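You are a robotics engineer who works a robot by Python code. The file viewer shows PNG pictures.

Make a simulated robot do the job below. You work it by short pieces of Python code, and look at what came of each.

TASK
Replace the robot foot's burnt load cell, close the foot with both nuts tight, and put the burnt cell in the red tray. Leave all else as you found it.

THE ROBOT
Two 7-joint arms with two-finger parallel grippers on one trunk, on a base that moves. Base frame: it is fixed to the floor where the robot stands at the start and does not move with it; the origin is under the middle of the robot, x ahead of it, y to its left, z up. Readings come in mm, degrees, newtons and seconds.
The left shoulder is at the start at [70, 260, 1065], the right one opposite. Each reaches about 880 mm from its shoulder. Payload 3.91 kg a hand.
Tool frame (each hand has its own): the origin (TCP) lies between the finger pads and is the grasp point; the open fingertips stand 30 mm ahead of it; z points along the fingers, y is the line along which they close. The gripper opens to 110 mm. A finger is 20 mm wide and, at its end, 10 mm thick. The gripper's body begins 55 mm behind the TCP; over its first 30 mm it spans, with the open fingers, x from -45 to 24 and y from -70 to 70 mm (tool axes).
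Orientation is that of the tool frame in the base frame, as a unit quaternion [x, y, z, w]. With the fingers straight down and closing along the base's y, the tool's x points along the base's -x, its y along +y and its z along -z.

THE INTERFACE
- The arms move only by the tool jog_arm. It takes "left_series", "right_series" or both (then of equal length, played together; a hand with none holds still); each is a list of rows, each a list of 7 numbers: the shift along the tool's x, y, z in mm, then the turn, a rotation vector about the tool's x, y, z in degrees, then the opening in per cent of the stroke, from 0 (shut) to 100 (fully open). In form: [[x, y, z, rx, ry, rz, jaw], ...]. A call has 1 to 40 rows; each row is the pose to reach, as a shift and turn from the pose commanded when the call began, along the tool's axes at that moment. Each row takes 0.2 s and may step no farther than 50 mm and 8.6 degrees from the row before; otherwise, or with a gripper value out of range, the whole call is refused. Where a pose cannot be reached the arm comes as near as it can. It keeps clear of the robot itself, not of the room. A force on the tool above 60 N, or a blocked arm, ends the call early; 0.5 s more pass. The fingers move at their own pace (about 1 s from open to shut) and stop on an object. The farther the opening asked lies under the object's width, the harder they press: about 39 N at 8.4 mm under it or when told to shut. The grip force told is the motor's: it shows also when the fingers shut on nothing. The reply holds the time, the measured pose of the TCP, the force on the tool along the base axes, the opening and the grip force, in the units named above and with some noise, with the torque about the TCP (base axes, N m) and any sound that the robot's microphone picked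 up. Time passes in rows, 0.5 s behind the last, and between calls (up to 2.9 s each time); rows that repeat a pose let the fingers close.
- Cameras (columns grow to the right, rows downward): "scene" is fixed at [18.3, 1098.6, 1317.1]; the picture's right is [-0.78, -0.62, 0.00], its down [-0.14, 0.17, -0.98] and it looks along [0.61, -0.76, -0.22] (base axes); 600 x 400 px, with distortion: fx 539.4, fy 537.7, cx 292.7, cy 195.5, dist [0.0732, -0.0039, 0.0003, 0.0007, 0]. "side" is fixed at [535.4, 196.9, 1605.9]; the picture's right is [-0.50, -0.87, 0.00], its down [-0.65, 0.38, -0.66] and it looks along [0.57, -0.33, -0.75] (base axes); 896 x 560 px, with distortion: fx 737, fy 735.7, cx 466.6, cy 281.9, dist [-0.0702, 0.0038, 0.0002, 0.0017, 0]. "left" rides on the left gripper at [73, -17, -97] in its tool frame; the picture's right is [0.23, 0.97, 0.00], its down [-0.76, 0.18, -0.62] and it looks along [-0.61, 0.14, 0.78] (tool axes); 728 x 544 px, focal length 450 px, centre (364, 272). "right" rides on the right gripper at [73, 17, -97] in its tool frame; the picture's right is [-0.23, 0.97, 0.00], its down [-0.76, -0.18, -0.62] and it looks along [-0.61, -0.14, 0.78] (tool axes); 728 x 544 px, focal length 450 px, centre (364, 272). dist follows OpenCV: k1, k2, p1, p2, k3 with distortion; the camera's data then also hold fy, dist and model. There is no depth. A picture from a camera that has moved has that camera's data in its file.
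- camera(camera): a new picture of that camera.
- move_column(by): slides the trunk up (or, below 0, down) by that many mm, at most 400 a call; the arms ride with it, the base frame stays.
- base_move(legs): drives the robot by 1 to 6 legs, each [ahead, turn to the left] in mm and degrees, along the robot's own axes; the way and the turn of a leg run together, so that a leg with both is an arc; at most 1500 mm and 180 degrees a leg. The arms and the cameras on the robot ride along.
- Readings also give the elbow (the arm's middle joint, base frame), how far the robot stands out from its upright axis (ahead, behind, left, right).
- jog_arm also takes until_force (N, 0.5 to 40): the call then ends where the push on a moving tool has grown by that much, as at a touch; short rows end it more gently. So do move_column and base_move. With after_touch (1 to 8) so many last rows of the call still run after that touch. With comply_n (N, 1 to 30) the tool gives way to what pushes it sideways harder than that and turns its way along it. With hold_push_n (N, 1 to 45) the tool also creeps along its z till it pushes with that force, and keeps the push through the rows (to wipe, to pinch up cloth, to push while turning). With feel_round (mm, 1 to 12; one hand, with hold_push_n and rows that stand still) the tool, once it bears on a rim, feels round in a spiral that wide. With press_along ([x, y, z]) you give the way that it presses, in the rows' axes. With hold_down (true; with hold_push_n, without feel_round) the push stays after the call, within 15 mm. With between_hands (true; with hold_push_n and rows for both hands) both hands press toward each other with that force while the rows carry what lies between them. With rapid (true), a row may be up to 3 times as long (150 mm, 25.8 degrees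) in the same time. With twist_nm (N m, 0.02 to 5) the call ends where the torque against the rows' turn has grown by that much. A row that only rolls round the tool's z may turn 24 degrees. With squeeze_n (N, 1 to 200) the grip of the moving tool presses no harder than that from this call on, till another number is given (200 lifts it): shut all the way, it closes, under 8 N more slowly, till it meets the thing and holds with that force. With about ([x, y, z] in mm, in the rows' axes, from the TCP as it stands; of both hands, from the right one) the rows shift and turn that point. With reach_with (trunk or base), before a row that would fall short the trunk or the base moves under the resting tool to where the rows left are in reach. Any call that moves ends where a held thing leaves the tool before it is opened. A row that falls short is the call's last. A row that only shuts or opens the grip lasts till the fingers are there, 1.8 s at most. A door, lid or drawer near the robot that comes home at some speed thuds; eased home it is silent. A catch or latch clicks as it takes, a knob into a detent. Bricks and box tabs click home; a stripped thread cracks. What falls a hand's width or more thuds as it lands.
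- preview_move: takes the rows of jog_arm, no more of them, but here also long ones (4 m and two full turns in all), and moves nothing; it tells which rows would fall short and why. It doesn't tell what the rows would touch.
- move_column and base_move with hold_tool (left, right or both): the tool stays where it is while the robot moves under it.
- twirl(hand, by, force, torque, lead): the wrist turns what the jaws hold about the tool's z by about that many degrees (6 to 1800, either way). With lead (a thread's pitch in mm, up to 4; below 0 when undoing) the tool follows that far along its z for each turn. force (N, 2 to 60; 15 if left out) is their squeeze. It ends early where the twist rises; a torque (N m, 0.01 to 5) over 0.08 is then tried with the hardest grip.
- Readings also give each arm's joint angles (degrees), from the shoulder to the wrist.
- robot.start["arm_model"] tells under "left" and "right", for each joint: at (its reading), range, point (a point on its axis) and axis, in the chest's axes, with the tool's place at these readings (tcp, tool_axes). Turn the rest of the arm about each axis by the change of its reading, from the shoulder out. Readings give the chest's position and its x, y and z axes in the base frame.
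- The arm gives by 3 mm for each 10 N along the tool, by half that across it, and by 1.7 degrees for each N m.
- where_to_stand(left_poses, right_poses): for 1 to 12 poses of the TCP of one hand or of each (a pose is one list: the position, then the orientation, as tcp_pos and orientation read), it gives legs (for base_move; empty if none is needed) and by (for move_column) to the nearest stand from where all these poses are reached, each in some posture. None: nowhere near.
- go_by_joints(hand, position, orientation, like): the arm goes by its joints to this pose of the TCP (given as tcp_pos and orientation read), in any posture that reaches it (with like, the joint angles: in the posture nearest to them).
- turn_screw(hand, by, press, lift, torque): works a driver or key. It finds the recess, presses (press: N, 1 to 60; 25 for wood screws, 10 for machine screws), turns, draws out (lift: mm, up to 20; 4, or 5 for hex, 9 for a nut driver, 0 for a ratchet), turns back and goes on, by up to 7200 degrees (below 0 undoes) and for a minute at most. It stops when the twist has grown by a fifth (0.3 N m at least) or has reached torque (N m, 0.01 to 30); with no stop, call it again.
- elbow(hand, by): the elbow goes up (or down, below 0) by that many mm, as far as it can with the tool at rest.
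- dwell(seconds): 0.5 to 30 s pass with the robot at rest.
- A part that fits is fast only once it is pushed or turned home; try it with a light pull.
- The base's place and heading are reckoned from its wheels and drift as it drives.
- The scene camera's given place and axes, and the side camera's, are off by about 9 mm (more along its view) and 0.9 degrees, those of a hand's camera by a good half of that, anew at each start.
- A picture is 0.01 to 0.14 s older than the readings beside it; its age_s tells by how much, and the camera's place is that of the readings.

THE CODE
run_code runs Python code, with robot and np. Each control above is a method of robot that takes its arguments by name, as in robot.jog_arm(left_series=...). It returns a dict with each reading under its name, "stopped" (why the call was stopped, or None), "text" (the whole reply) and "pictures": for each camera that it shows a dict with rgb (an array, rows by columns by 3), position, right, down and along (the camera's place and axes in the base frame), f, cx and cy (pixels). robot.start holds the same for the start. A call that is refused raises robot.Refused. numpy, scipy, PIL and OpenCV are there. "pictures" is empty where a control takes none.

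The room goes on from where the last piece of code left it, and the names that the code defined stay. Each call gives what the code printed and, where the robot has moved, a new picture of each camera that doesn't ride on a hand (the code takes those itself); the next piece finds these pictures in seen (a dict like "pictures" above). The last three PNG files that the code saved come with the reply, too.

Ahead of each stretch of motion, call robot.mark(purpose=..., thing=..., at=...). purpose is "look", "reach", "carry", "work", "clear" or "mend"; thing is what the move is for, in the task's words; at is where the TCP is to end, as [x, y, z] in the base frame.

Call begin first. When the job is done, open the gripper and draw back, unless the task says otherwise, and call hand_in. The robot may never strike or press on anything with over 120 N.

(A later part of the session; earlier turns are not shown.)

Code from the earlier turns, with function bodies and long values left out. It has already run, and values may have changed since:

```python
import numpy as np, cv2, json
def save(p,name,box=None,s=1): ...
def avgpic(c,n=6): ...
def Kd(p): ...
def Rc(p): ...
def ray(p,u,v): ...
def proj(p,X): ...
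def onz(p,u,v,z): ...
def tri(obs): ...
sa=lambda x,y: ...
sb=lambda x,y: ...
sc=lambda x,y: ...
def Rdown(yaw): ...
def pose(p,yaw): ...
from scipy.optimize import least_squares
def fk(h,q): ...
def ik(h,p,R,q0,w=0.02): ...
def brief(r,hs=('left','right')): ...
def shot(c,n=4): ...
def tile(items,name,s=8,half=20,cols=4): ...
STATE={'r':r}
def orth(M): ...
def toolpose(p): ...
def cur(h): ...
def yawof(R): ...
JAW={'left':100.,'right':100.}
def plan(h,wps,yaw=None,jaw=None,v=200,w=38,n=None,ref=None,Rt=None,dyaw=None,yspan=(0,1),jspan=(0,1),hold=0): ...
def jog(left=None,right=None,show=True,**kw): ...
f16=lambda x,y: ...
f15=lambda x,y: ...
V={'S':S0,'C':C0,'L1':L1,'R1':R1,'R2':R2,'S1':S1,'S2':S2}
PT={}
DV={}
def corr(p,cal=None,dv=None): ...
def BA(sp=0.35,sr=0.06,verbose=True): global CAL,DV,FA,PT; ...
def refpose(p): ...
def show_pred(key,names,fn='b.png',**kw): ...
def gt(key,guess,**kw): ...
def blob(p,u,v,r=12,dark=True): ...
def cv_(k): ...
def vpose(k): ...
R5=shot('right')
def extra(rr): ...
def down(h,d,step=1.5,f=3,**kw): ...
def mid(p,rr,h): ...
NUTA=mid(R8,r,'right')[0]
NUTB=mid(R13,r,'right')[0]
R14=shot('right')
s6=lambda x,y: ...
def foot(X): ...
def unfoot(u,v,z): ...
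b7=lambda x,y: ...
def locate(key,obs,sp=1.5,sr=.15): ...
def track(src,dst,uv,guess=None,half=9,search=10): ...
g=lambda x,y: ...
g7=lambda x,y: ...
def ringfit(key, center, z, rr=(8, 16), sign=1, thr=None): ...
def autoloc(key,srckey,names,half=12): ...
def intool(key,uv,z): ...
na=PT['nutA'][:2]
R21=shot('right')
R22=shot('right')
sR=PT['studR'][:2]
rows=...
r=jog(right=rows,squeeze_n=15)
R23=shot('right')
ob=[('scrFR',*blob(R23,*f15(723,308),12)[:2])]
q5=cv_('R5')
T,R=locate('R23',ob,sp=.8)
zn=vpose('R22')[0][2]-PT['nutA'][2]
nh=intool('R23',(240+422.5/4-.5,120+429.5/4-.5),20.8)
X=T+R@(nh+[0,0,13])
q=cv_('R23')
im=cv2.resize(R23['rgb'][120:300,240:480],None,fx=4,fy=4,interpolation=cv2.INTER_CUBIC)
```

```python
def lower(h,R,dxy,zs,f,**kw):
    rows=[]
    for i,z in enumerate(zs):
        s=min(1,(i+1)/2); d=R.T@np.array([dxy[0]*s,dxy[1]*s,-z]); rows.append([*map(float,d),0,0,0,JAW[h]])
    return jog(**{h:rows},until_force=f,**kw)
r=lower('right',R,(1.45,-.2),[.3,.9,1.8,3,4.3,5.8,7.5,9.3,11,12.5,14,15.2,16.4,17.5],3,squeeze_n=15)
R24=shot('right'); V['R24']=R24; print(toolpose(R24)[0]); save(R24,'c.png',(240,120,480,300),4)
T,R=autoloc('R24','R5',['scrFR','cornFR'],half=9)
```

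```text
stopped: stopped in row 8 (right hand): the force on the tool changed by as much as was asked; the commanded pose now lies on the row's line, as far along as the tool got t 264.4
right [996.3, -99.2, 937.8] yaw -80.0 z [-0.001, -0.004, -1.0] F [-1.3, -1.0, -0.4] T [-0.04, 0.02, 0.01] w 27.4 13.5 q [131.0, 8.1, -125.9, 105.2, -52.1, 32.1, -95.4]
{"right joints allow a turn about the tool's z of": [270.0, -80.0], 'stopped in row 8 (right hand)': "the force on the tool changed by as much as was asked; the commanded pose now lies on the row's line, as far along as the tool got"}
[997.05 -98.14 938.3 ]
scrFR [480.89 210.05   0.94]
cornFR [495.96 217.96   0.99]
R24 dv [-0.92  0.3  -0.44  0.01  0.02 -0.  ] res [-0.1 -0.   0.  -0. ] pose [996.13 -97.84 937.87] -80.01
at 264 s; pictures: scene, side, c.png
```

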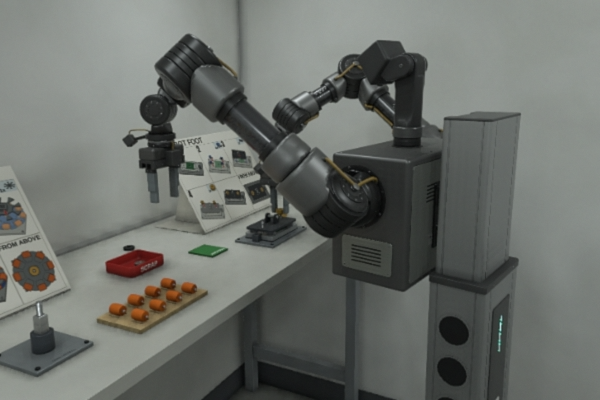

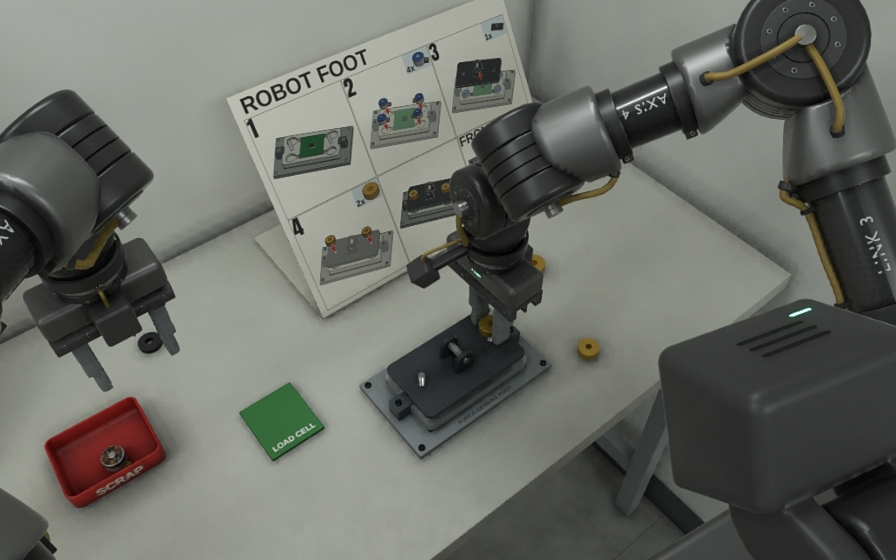

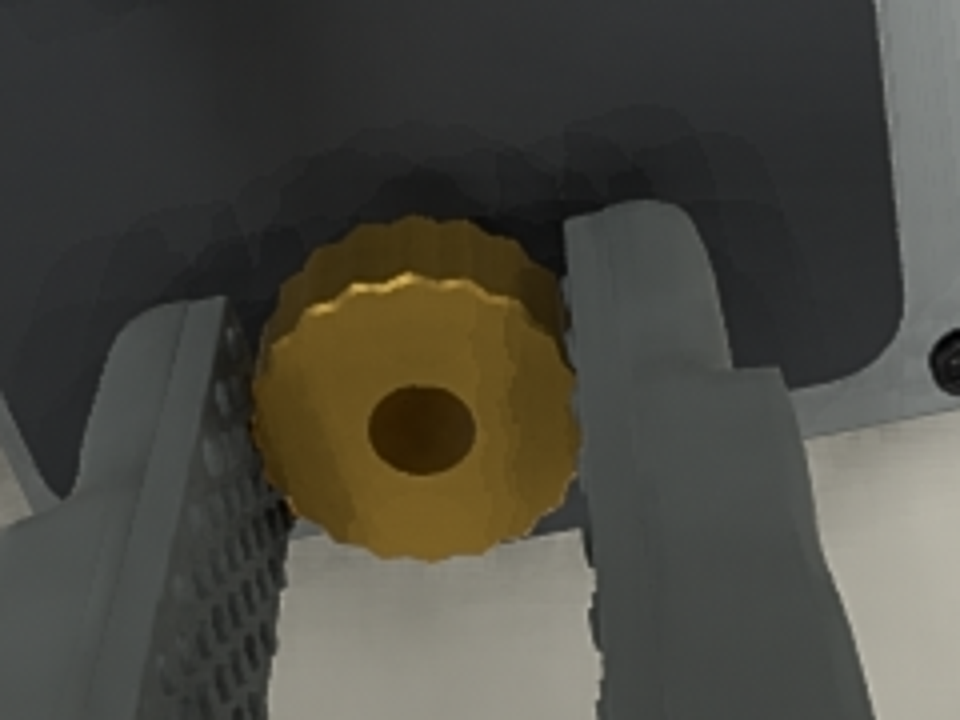

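```python
def holefit(key,uv,ztool,rr=(3,5.5)):
    # hole's rim, back-projected on the tool plane z=ztool
    p=V[key]; a=p['rgb'].astype(np.float32); b=a[...,0]-a[...,2]+.3*a[...,1]
    pts=[]
    for th in np.radians(np.arange(0,360,5)):
        rs=np.arange(8,18,.05); u=(uv[0]+rs*np.cos(th)).astype(np.float32); v=(uv[1]+.86*rs*np.sin(th)).astype(np.float32)
        val=cv2.remap(b,u[None],v[None],cv2.INTER_CUBIC)[0]; hi=np.median(val[-30:]); j=np.argmax(np.gradient(cv2.GaussianBlur(val[None],(0,0),8)[0])[60:])+60
        pts.append(intool(key,(u[j],v[j]),ztool)[:2])
    pts=np.array(pts); s=least_squares(lambda c:np.linalg.norm(pts-c[:2],axis=1)-c[2],[0,0,4],loss='soft_l1',f_scale=.05)
    return np.round(s.x,3).tolist(),round(float(np.median(np.abs(s.fun))),3)
z4=vpose('R4')[0][2]-PT['nutR'][2]; z10=vpose('R10')[0][2]-PT['nutL'][2]
print('R4',z4,holefit('R4',(344.4,224),z4)); print('R10',z10,holefit('R10',(346,223.25),z10))
for k,uv in (('R6',(345.25,226)),('R9',(344.8,226.5)),('R21',(343.4,225)),('R22',(345.1,226.9)),('R24',(345.1,226.9))):
    print(k,[(z,holefit(k,uv,z)) for z in (19,21)])
S6=avgpic('side'); S6['cam']='side'; V['S6']=S6
q=corr(S6); im=cv2.resize(S6['rgb'][300:360,460:520],None,fx=14,fy=14,interpolation=cv2.INTER_CUBIC)
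for rad,z in ((14,918.5),(4.2,918.5),(4,890.4)):
    for th in np.radians(np.arange(0,360,12)):
        u=proj(q,np.r_[PT['studR'][:2]+rad*np.array([np.cos(th),np.sin(th)]),z]); cv2.circle(im,(int((u[0]-459.5)*14),int((u[1]-299.5)*14)),2,(255,0,0),-1)
save(im,'a.png')
C2=avgpic('scene'); save(C2,'b.png',(255,195,305,240),18)
```

```text
R4 20.803457246465996 ([-0.348, -0.155, 4.348], 0.034)
R10 22.01759630838933 ([-0.902, 0.232, 4.36], 0.028)
R6 [(19, ([-0.138, 0.185, 4.318], 0.025)), (21, ([-1.367, -0.188, 4.388], 0.025))]
R9 [(19, ([-0.244, 0.093, 4.344], 0.029)), (21, ([-1.475, -0.281, 4.414], 0.029))]
R21 [(19, ([0.46, -0.193, 4.347], 0.023)), (21, ([-0.76, -0.572, 4.417], 0.023))]
R22 [(19, ([-0.388, 0.107, 4.374], 0.025)), (21, ([-1.621, -0.267, 4.444], 0.025))]
R24 [(19, ([-0.421, 0.107, 4.351], 0.032)), (21, ([-1.654, -0.268, 4.421], 0.033))]
at 264 s; pictures: a.png, b.png
```

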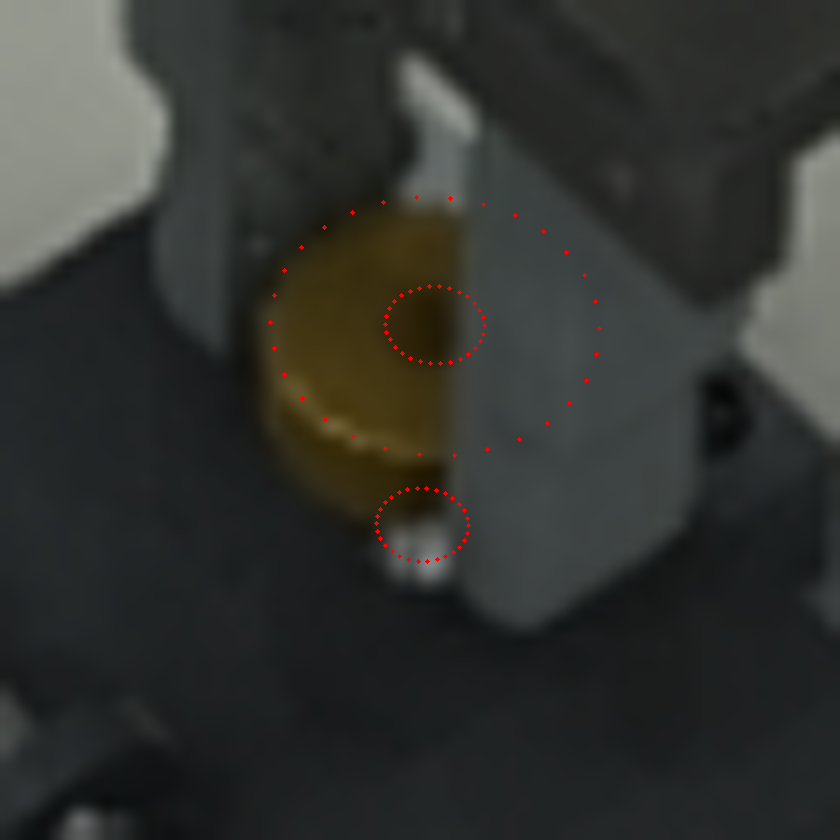

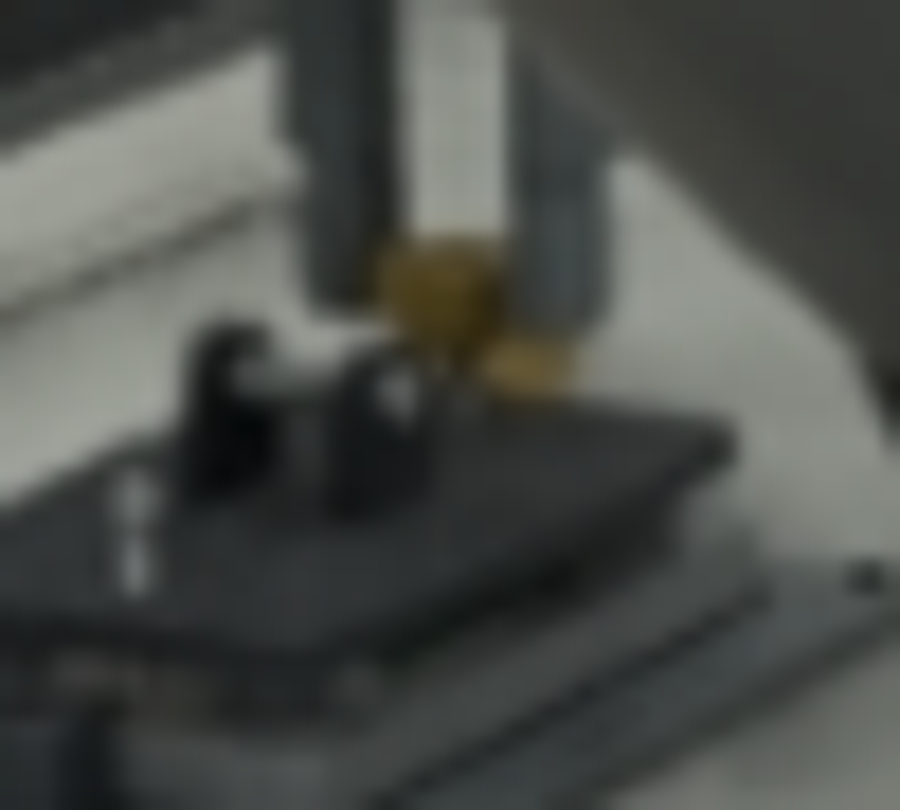

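```python
nh=np.array([-.42,.1,19.]); X=T+R@(nh+[0,0,13]); dl=PT['studR']-X; print(dl)
r=lower('right',R,dl[:2],[0,.3,1,2,3.2,4.6,6,7.4,8.8,10,11.2,12.4],3.5,squeeze_n=15)
R25=shot('right'); V['R25']=R25; print(toolpose(R25)[0]); save(R25,'c.png',(240,120,480,300),4)
T,R=autoloc('R25','R5',['scrFR','cornFR'],half=9); print(holefit('R25',(345.1,226.9),19))
```

```text
[-0.42 -0.68  0.25]
stopped: stopped in row 12 (right hand): the force on the tool changed by as much as was asked; the commanded pose now lies on the row's line, as far along as the tool got t 267.5
right [996.4, -97.6, 927.6] yaw -79.9 z [-0.003, -0.003, -1.0] F [-0.4, -1.2, 0.6] T [0.05, 0.06, 0.0] w 27.4 13.2 q [129.8, 8.2, -126.1, 105.6, -51.8, 30.6, -95.1]
{"right joints allow a turn about the tool's z of": [270.0, -80.0], 'stopped in row 12 (right hand)': "the force on the tool changed by as much as was asked; the commanded pose now lies on the row's line, as far along as the tool got"}
[995.03 -98.3  926.69]
scrFR [486.31 220.88   0.95]
cornFR [501.74 228.97   0.99]
R25 dv [ 1.1  -0.26  0.58 -0.01 -0.02  0.01] res [-0.1  0.1  0.2 -0. ] pose [996.13 -98.56 927.26] -80.0
([-0.423, 0.109, 4.358], 0.026)
at 267 s; pictures: scene, side, c.png
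```

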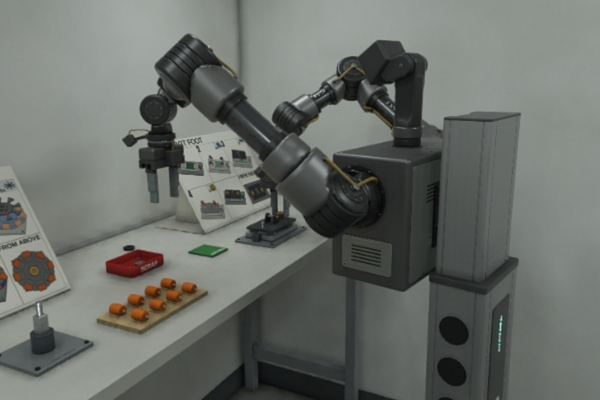

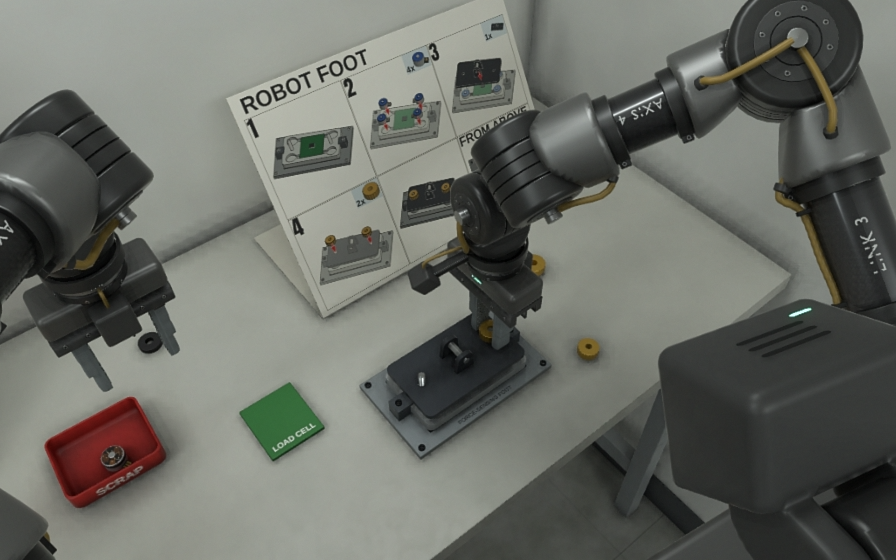

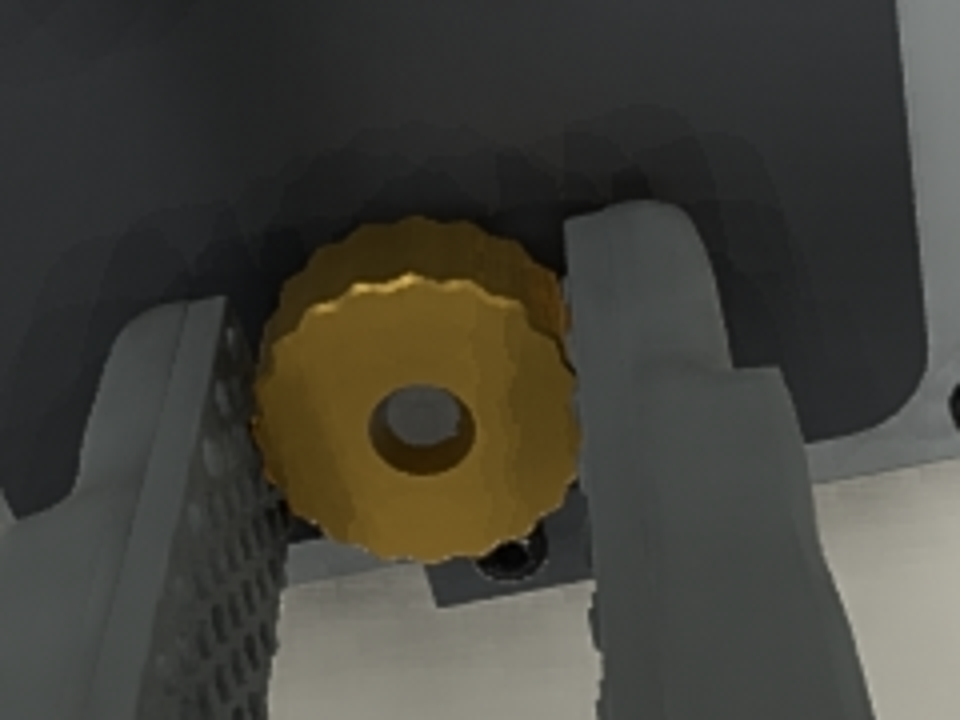

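```python
robot.mark(purpose='work',thing='right nut',at=[995.9,-99,924])
r=robot.twirl(hand='right',by=1500,force=15,torque=0.6,lead=1.25); STATE['r']=r
brief(r,['right']);extra(r)
R26=shot('right'); V['R26']=R26; print(toolpose(R26)[0],yawof(toolpose(R26)[1])); save(R26,'a.png',None,1.5); save(R26,'b.png',(240,120,480,300),4)
```

```text
stopped: None t 327.1
right [996.3, -98.2, 921.9] yaw 29.5 z [0.005, -0.005, -1.0] F [0.4, -1.0, -0.2] T [0.01, -0.02, 0.0] w 42.4 0.0 q [111.9, 14.3, -97.8, 102.3, -83.5, 19.9, 147.9]
{'left_mean force': [0.02, 0.21, 0.09], 'right_mean force': [-0.08, 0.33, -0.13], 'fingers rolled': 1150.0, 'strokes': 7}
[995.96 -99.03 922.42] 29.716065306883493
at 327 s; pictures: scene, side, a.png, b.png
```

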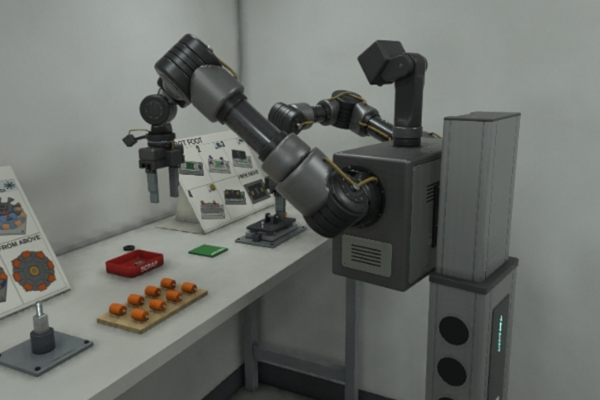

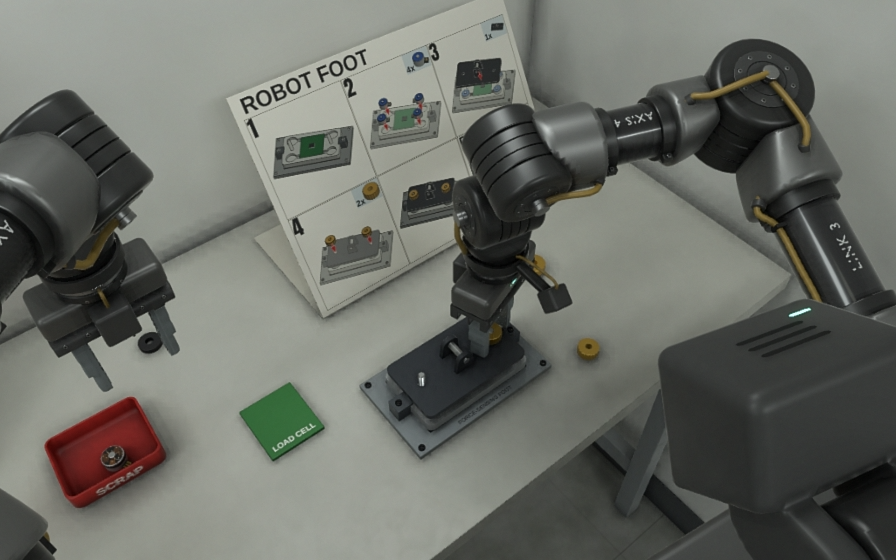

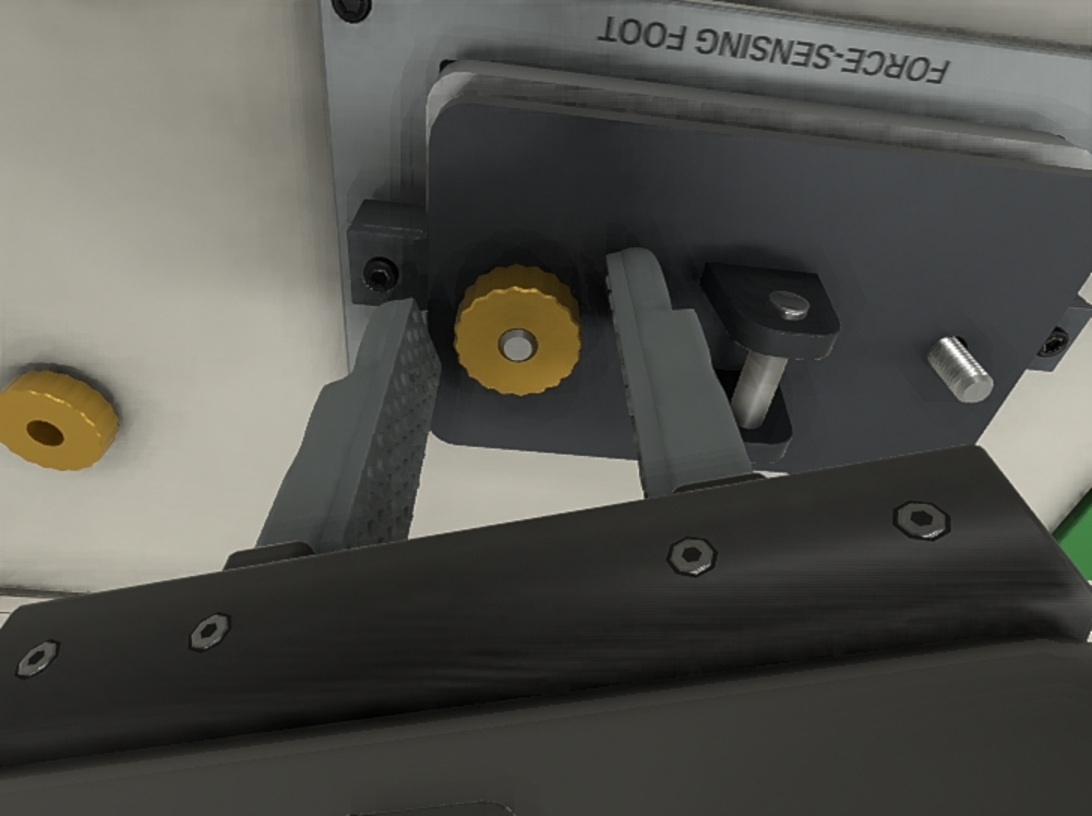

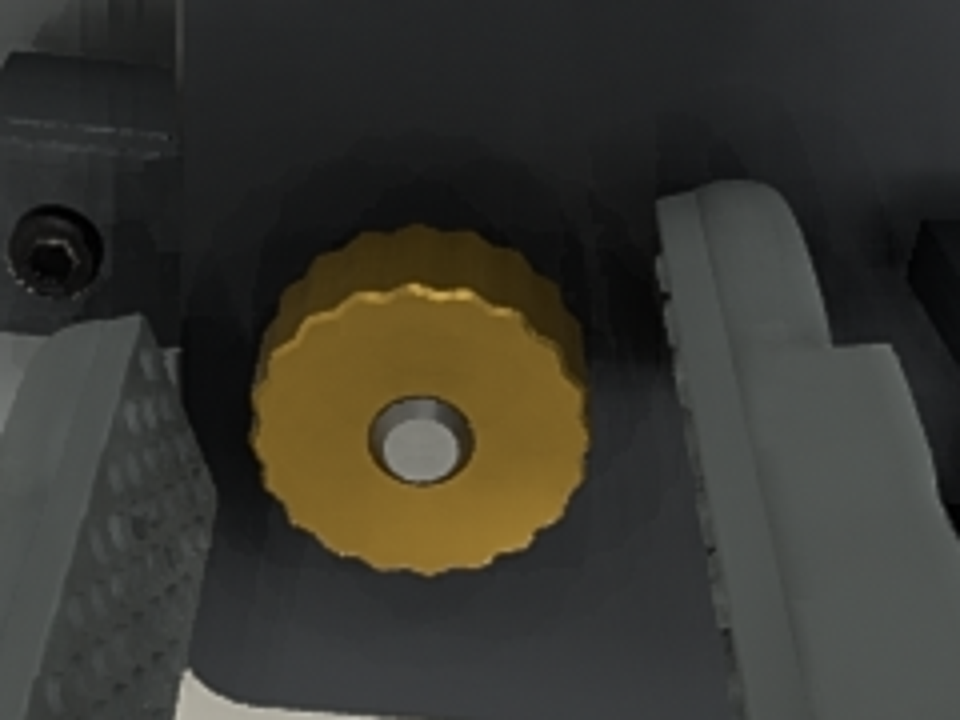

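```python
print(r['text'][-200:])
r=robot.twirl(hand='right',by=270,force=25,torque=0.6,lead=0.6); STATE['r']=r
brief(r,['right']);extra(r)
R27=shot('right'); V['R27']=R27; print(toolpose(R27)[0],yawof(toolpose(R27)[1])); save(R27,'b.png',(240,120,480,300),4)
```

```text
1]
stands out: [651.0, 284.0, 465.0, 382.0]
chest position: [502.2, -0.4, 1064.1]
chest axes: [[1.0, -0.0024, -0.0002], [0.0024, 1.0, -0.0001], [0.0002, 0.0001, 1.0]]
fingers rolled: 1150.0
strokes: 7
stopped: None t 354.0
right [996.5, -100.7, 921.7] yaw 120.0 z [0.005, -0.012, -1.0] F [0.2, 0.1, -0.5] T [-0.01, 0.0, 0.0] w 42.3 0.1 q [111.9, 13.9, -97.8, 101.9, -84.0, 19.9, 57.3]
{'left_mean force': [0.21, 0.13, -0.07], 'right_mean force': [-0.09, -0.16, -0.06], 'fingers rolled': 270.0, 'strokes': 3}
[996.58 -98.98 922.19] 119.95159262536082
at 354 s; pictures: scene, side, b.png
```

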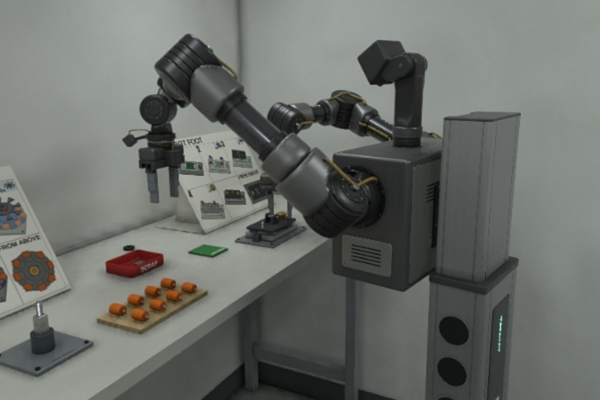

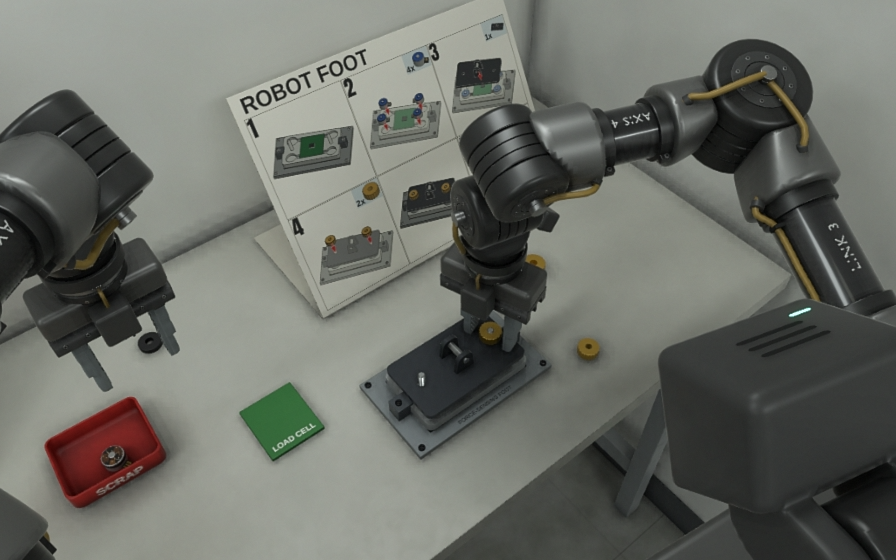

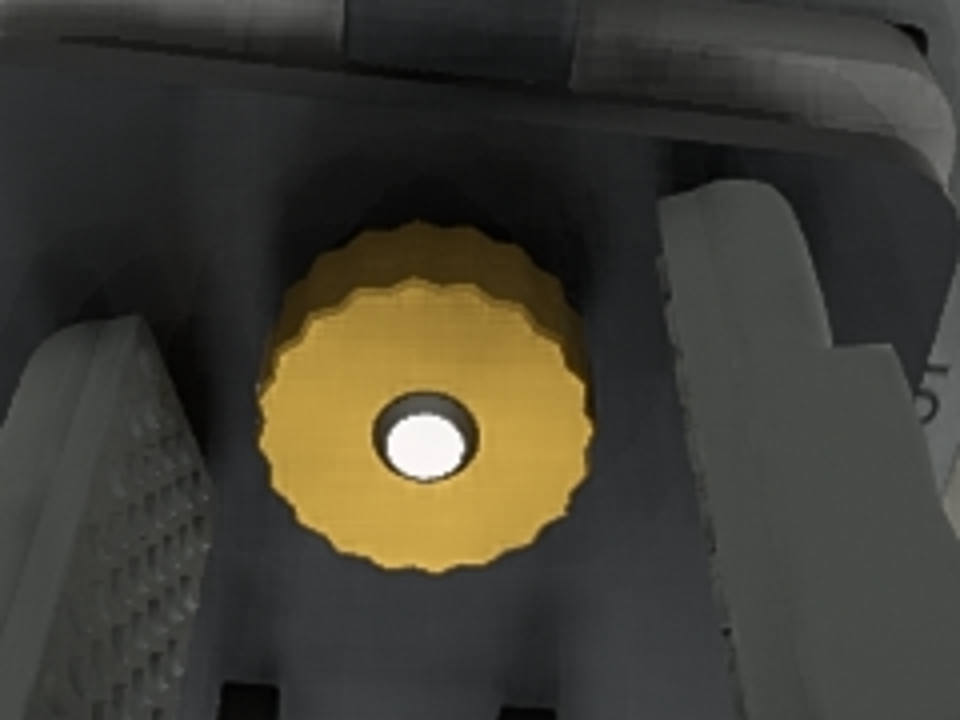

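```python
JAW['right']=0
r=jog(right=[[0,0,-1,0,0,0,0],[0,0,-1,0,0,0,0]],squeeze_n=200)
R28=shot('right'); V['R28']=R28
r=jog(right=[[0,0,0,0,0,a,0] for a in (2,4,6,8,10,12,14)],twist_nm=0.6)
R29=shot('right'); V['R29']=R29
a=np.hstack([cv2.resize(p['rgb'][160:280,280:410],None,fx=5,fy=5,interpolation=cv2.INTER_CUBIC) for p in (R28,R29)]); save(a,'a.png')
```

```text
stopped: None t 354.8
right [996.3, -100.9, 921.5] yaw 120.0 z [0.004, -0.014, -1.0] F [-3.4, -0.6, 0.1] T [-0.06, -0.15, 0.0] w 26.2 39.3 q [112.8, 13.8, -99.2, 102.0, -82.6, 20.7, 57.5]
{"right joints allow a turn about the tool's z of": [110.0, -240.0]}
stopped: None t 358.1
right [996.6, -99.3, 921.5] yaw 107.0 z [0.001, -0.018, -1.0] F [-4.3, -2.9, 0.4] T [-0.01, -0.02, 0.52] w 26.4 39.0 q [119.5, 12.2, -110.1, 103.4, -71.2, 24.9, 72.7]
{"right joints allow a turn about the tool's z of": [100.0, -260.0]}
at 358 s; pictures: scene, side, a.png
```

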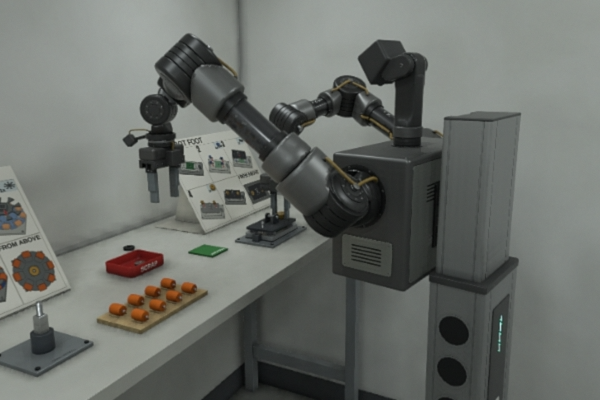

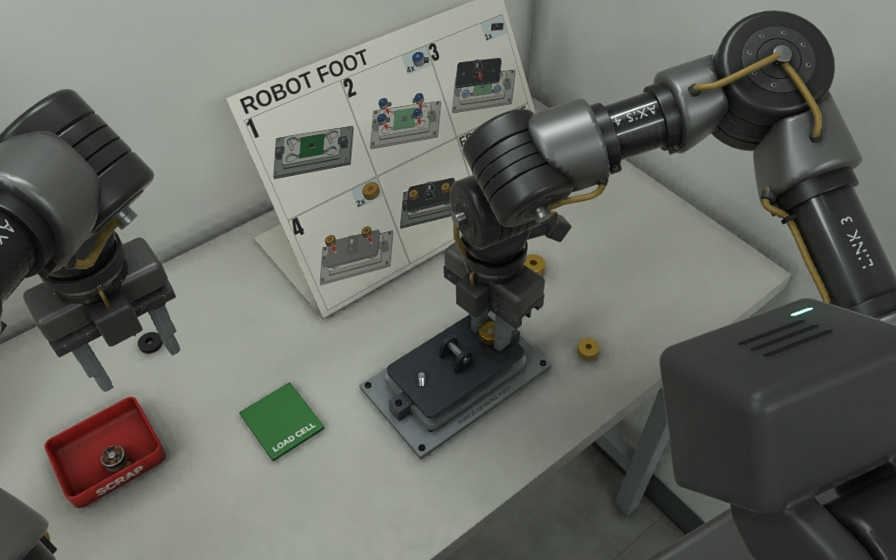

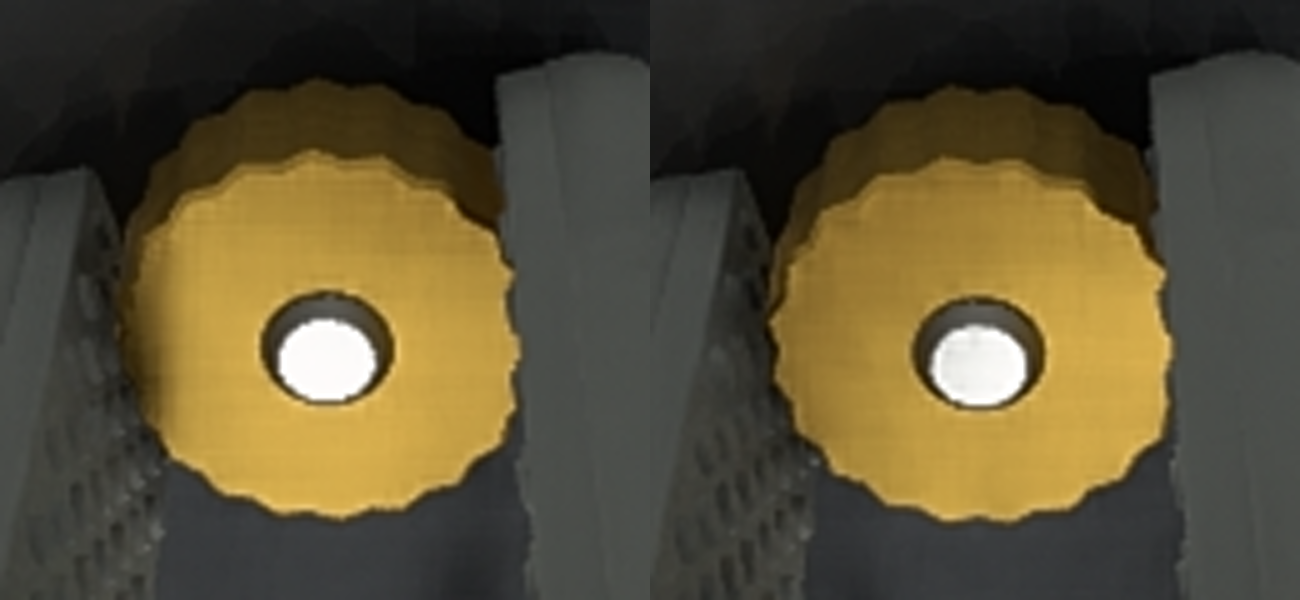

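```python
def phase(key,uv,zt):
    p=V[key]; T,R=vpose(key); q=cv_(key); a=p['rgb'].astype(np.float32); b=a[...,0]-a[...,2]
    c=np.array(holefit(key,uv,zt)[0][:2]); ths=np.radians(np.arange(135,226,1.)); rr=[]
    for th in ths:
        rs=np.arange(12,16,.02); X=T+(R@np.c_[c[0]+rs*np.cos(th),c[1]+rs*np.sin(th),np.full(len(rs),zt)].T).T
        u=proj(q,X).astype(np.float32); val=cv2.remap(b,u[None,:,0],u[None,:,1],cv2.INTER_CUBIC)[0]
        rr.append(rs[np.argmax(val<(np.median(val[:20])+np.median(val[-20:]))/2)])
    rr=np.array(rr); rr=rr-np.polyval(np.polyfit(ths,rr,2),ths)
    best=max((abs(np.sum(rr*np.exp(1j*n*ths))),n) for n in range(12,30))
    ph=np.degrees(np.angle(np.sum(rr*np.exp(1j*20*(ths-np.pi)))))/20
    return best[1],round(ph,1),'world',round((yawof(R)-ph)%18,1)
r=jog(right=[[0,0,0,0,0,a,0] for a in (2,4,6,8,10,12)],twist_nm=0.25)
R30=shot('right'); V['R30']=R30
for k,uv,z in (('R4',(344.4,224),20.9),('R26',(344.8,229.6),17.3),('R27',(346,228.8),17.3),('R28',(345,229),17.3),('R29',(345.2,230),17.3),('R30',(345.2,230),17.3)): print(k,phase(k,uv,z))
a=np.hstack([cv2.resize(p['rgb'][160:280,280:410],None,fx=5,fy=5,interpolation=cv2.INTER_CUBIC) for p in (R29,R30)]); save(a,'a.png')
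```

```text
stopped: None t 360.4
right [996.3, -99.1, 921.8] yaw 94.5 z [0.005, -0.015, -1.0] F [-1.6, 0.5, 0.2] T [-0.07, 0.18, 0.19] w 26.6 38.6 q [121.1, 11.9, -112.5, 104.1, -68.4, 25.6, 86.3]
{"right joints allow a turn about the tool's z of": [80.0, -270.0]}
R4 (20, np.float64(9.0), 'world', np.float64(0.8))
R26 (20, np.float64(-6.6), 'world', np.float64(0.3))
R27 (20, np.float64(-7.2), 'world', np.float64(1.1))
R28 (20, np.float64(-7.2), 'world', np.float64(1.3))
R29 (20, np.float64(6.1), 'world', np.float64(11.0))
R30 (20, np.float64(-6.2), 'world', np.float64(10.7))
at 360 s; pictures: scene, side, a.png
```

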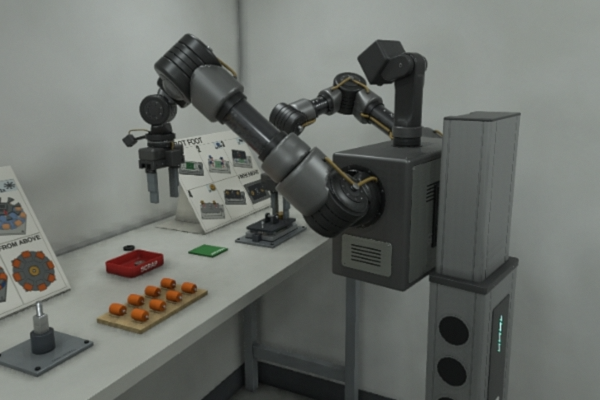

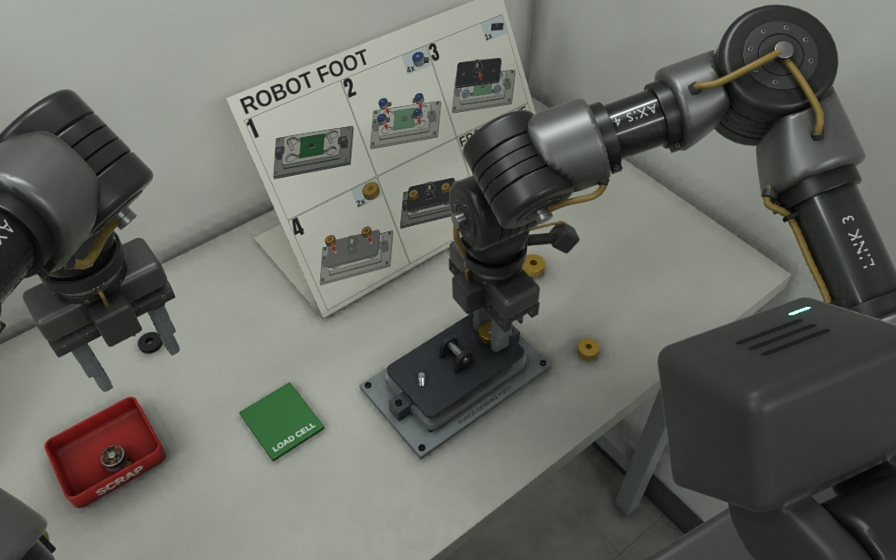

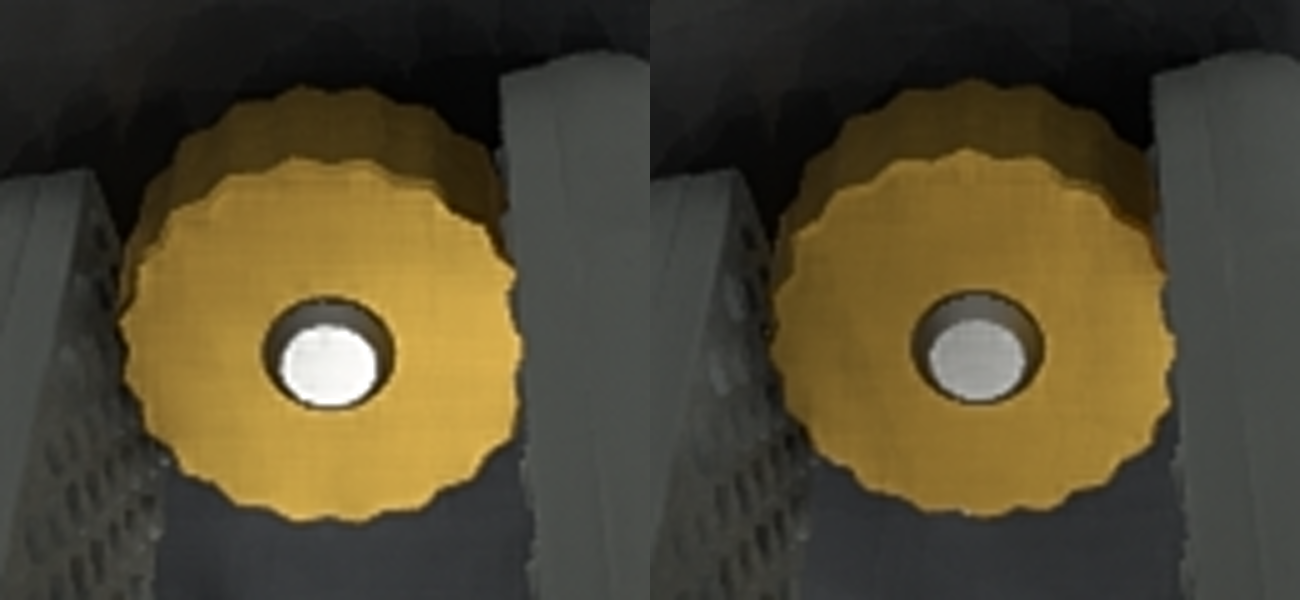

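```python
print(holefit('R14',(344.2,224.2),20.3),holefit('R14',(344.2,224.2),21.3))
T14,R14m=toolpose(R14); T14=(T14+NUTB)/2; hb=holefit('R14',(344.2,224.2),T14[2]-864.5)[0]; NB=T14+R14m@[hb[0],hb[1],T14[2]-864.5]; print(NB)
S7=avgpic('side'); S7['cam']='side'; print(onz(corr(S7),*blob(S7,588.5,346,5)[:2],864.5), onz(corr(R26),*f15(45,433),864.5))
robot.mark(purpose='clear',thing='right nut',at=[996,-99,922])
r=jog(right=[[0,0,0,0,0,0,39/1.1]],show=False)
R31=shot('right'); V['R31']=R31; print(phase('R31',(345.2,230),17.3)); save(R31,'c.png',(240,120,480,300),3)
T,R=mid(R31,r,'right'); print(T)
nb=NB[:2]
robot.mark(purpose='reach',thing='left nut',at=[*nb,885.5])
rows=plan('right',[T+[0,0,18],(990,-115,955),(950,-192,945),(*nb,912),(*nb,885.8)],dyaw=190-yawof(R),v=150,ref=(T,R),yspan=(.12,.95),w=42)
print(len(rows))
r=jog(right=rows)
R32=shot('right'); V['R32']=R32; print(toolpose(R32)[0]); save(R32,'a.png',None,1.5); save(R32,'b.png',(240,120,480,300),4)
```

```text
([-0.133, -0.133, 4.374], 0.019) ([-0.741, -0.32, 4.408], 0.019)
[ 938.77 -211.3   864.5 ]
[ 940.64 -211.33  864.5 ] [1096.45 -228.57  864.5 ]
(19, np.float64(-7.2), 'world', np.float64(11.1))
[996.05 -97.76 922.55]
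20
stopped: None t 365.8
right [938.5, -213.1, 886.3] yaw -170.0 z [0.0, 0.0, -1.0] F [1.5, 0.1, -0.4] T [0.01, 0.02, 0.03] w 38.6 0.0 q [124.4, 28.9, -121.3, 125.5, -62.2, 16.7, -7.7]
{"right joints allow a turn about the tool's z of": [180.0, -160.0]}
[ 939.96 -213.21  886.23]
at 366 s; pictures: scene, side, c.png, a.png, b.png
```

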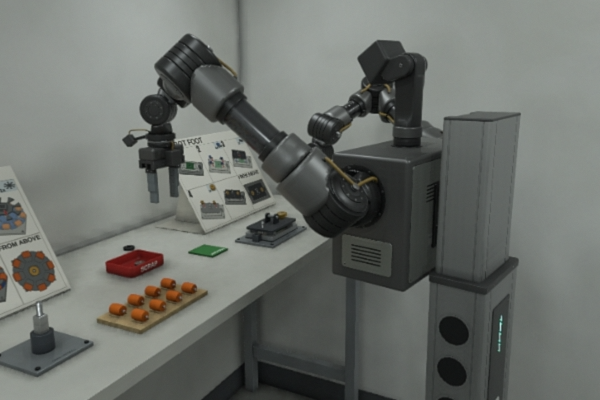

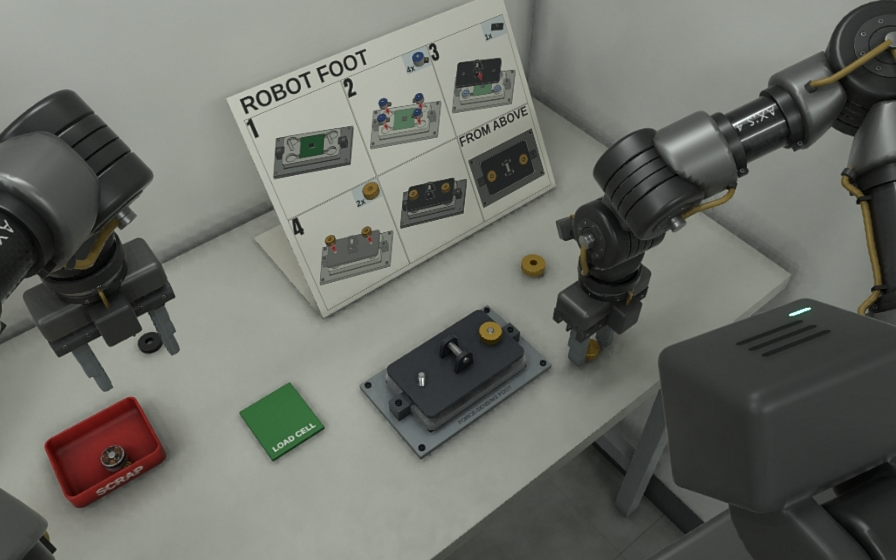

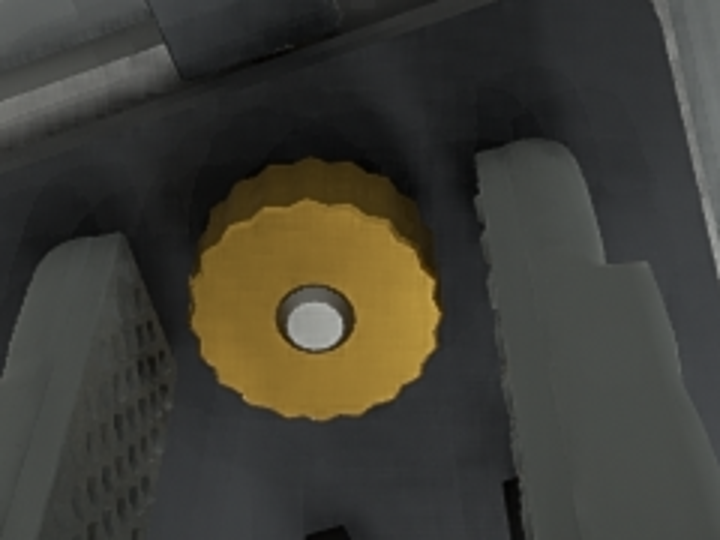

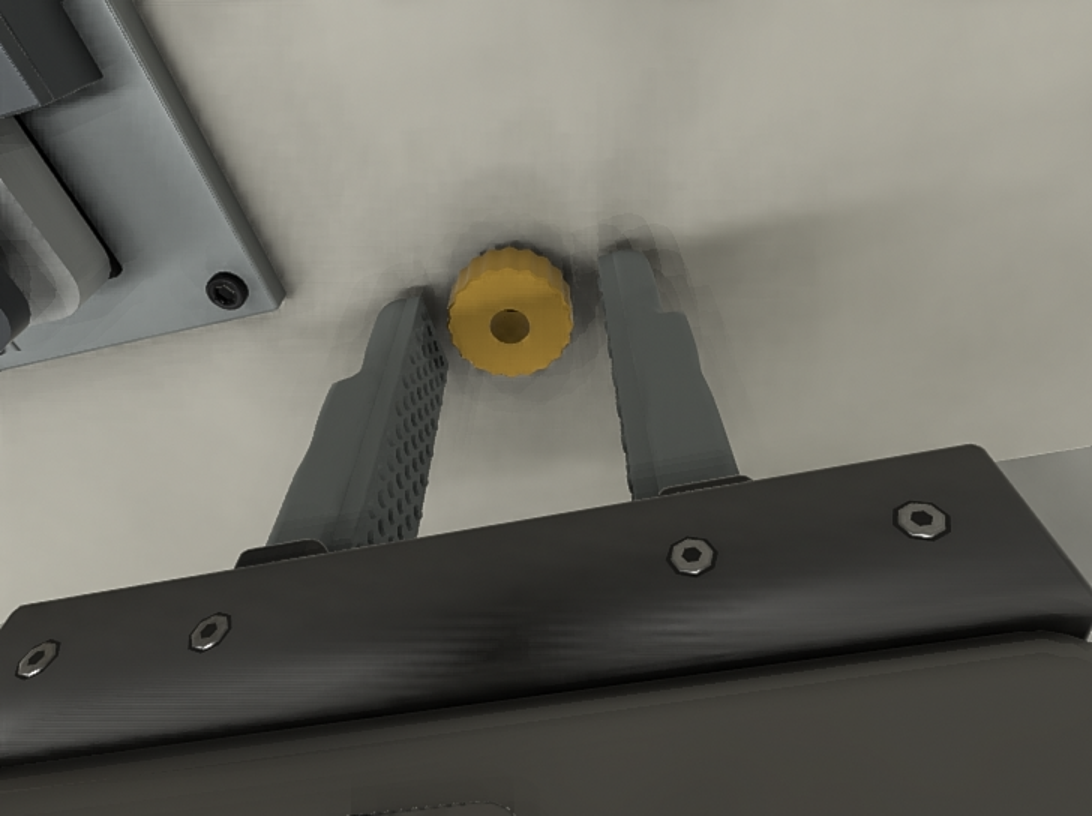

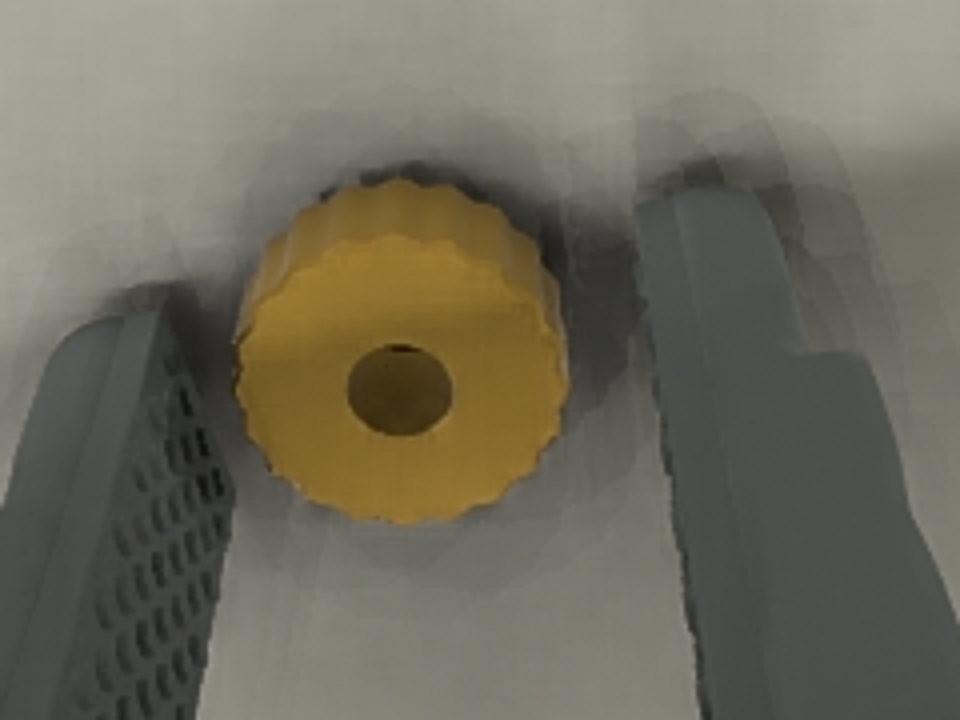

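```python
def nutinhand(key,uv):
    a=holefit(key,uv,19)[0]; b=holefit(key,uv,22)[0]; s=(4.354-a[2])/(b[2]-a[2])
    return np.array([a[0]+s*(b[0]-a[0]),a[1]+s*(b[1]-a[1]),19+3*s])
n0=nutinhand('R32',(339.5,217.1)); print(n0, holefit('R32',(339.5,217.1),21.3))
d=np.array(holefit('R32',(339.5,217.1),(n0[2]+21.5)/2)[0][:2]); print(d); assert np.linalg.norm(d)<4
r=jog(right=[[d[0],d[1],0,0,0,0,33/1.1],[d[0],d[1],0,0,0,0,0]],squeeze_n=15)
R33=shot('right'); V['R33']=R33; save(R33,'b.png',(240,120,480,300),3)
assert 25<r['right_grip_width']<29
T,R=mid(R33,r,'right'); print(T)
sL=PT['studL'][:2]
robot.mark(purpose='carry',thing='left nut',at=[*sL,929])
rows=plan('right',[T+[0,0,25],(943,-190,950),(958,-90,972),(975,-12,964),(*sL,953),(*sL,945)],dyaw=110,v=160,ref=(T,R),yspan=(.03,.95),w=42)
print(len(rows))
r=jog(right=rows,squeeze_n=15)
R34=shot('right'); V['R34']=R34; print(toolpose(R34)[0]); save(R34,'a.png',None,1.5); save(R34,'c.png',(240,120,480,300),4)
```

```text
[ 2.02 -1.23 21.76] ([2.292, -1.137, 4.338], 0.029)
[ 2.1 -1.2]
stopped: None t 366.8
right [941.8, -211.9, 886.1] yaw -170.0 z [0.0, 0.0, -1.0] F [-0.3, -0.5, -0.1] T [0.0, 0.01, -0.02] w 26.9 13.8 q [124.1, 28.6, -121.3, 124.9, -62.2, 16.8, -8.0]
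{"right joints allow a turn about the tool's z of": [180.0, -160.0]}
[ 941.91 -212.2   886.49]
20
stopped: None t 371.2
right [977.1, 5.1, 944.4] yaw -59.8 z [0.003, -0.002, -1.0] F [-0.2, 0.6, -1.2] T [0.01, 0.01, 0.01] w 26.8 14.8 q [130.0, -3.9, -119.2, 97.6, -52.8, 35.4, -107.3]
{"right joints allow a turn about the tool's z of": [280.0, -70.0]}
[976.72   4.41 945.96]
at 371 s; pictures: scene, side, b.png, a.png, c.png
```

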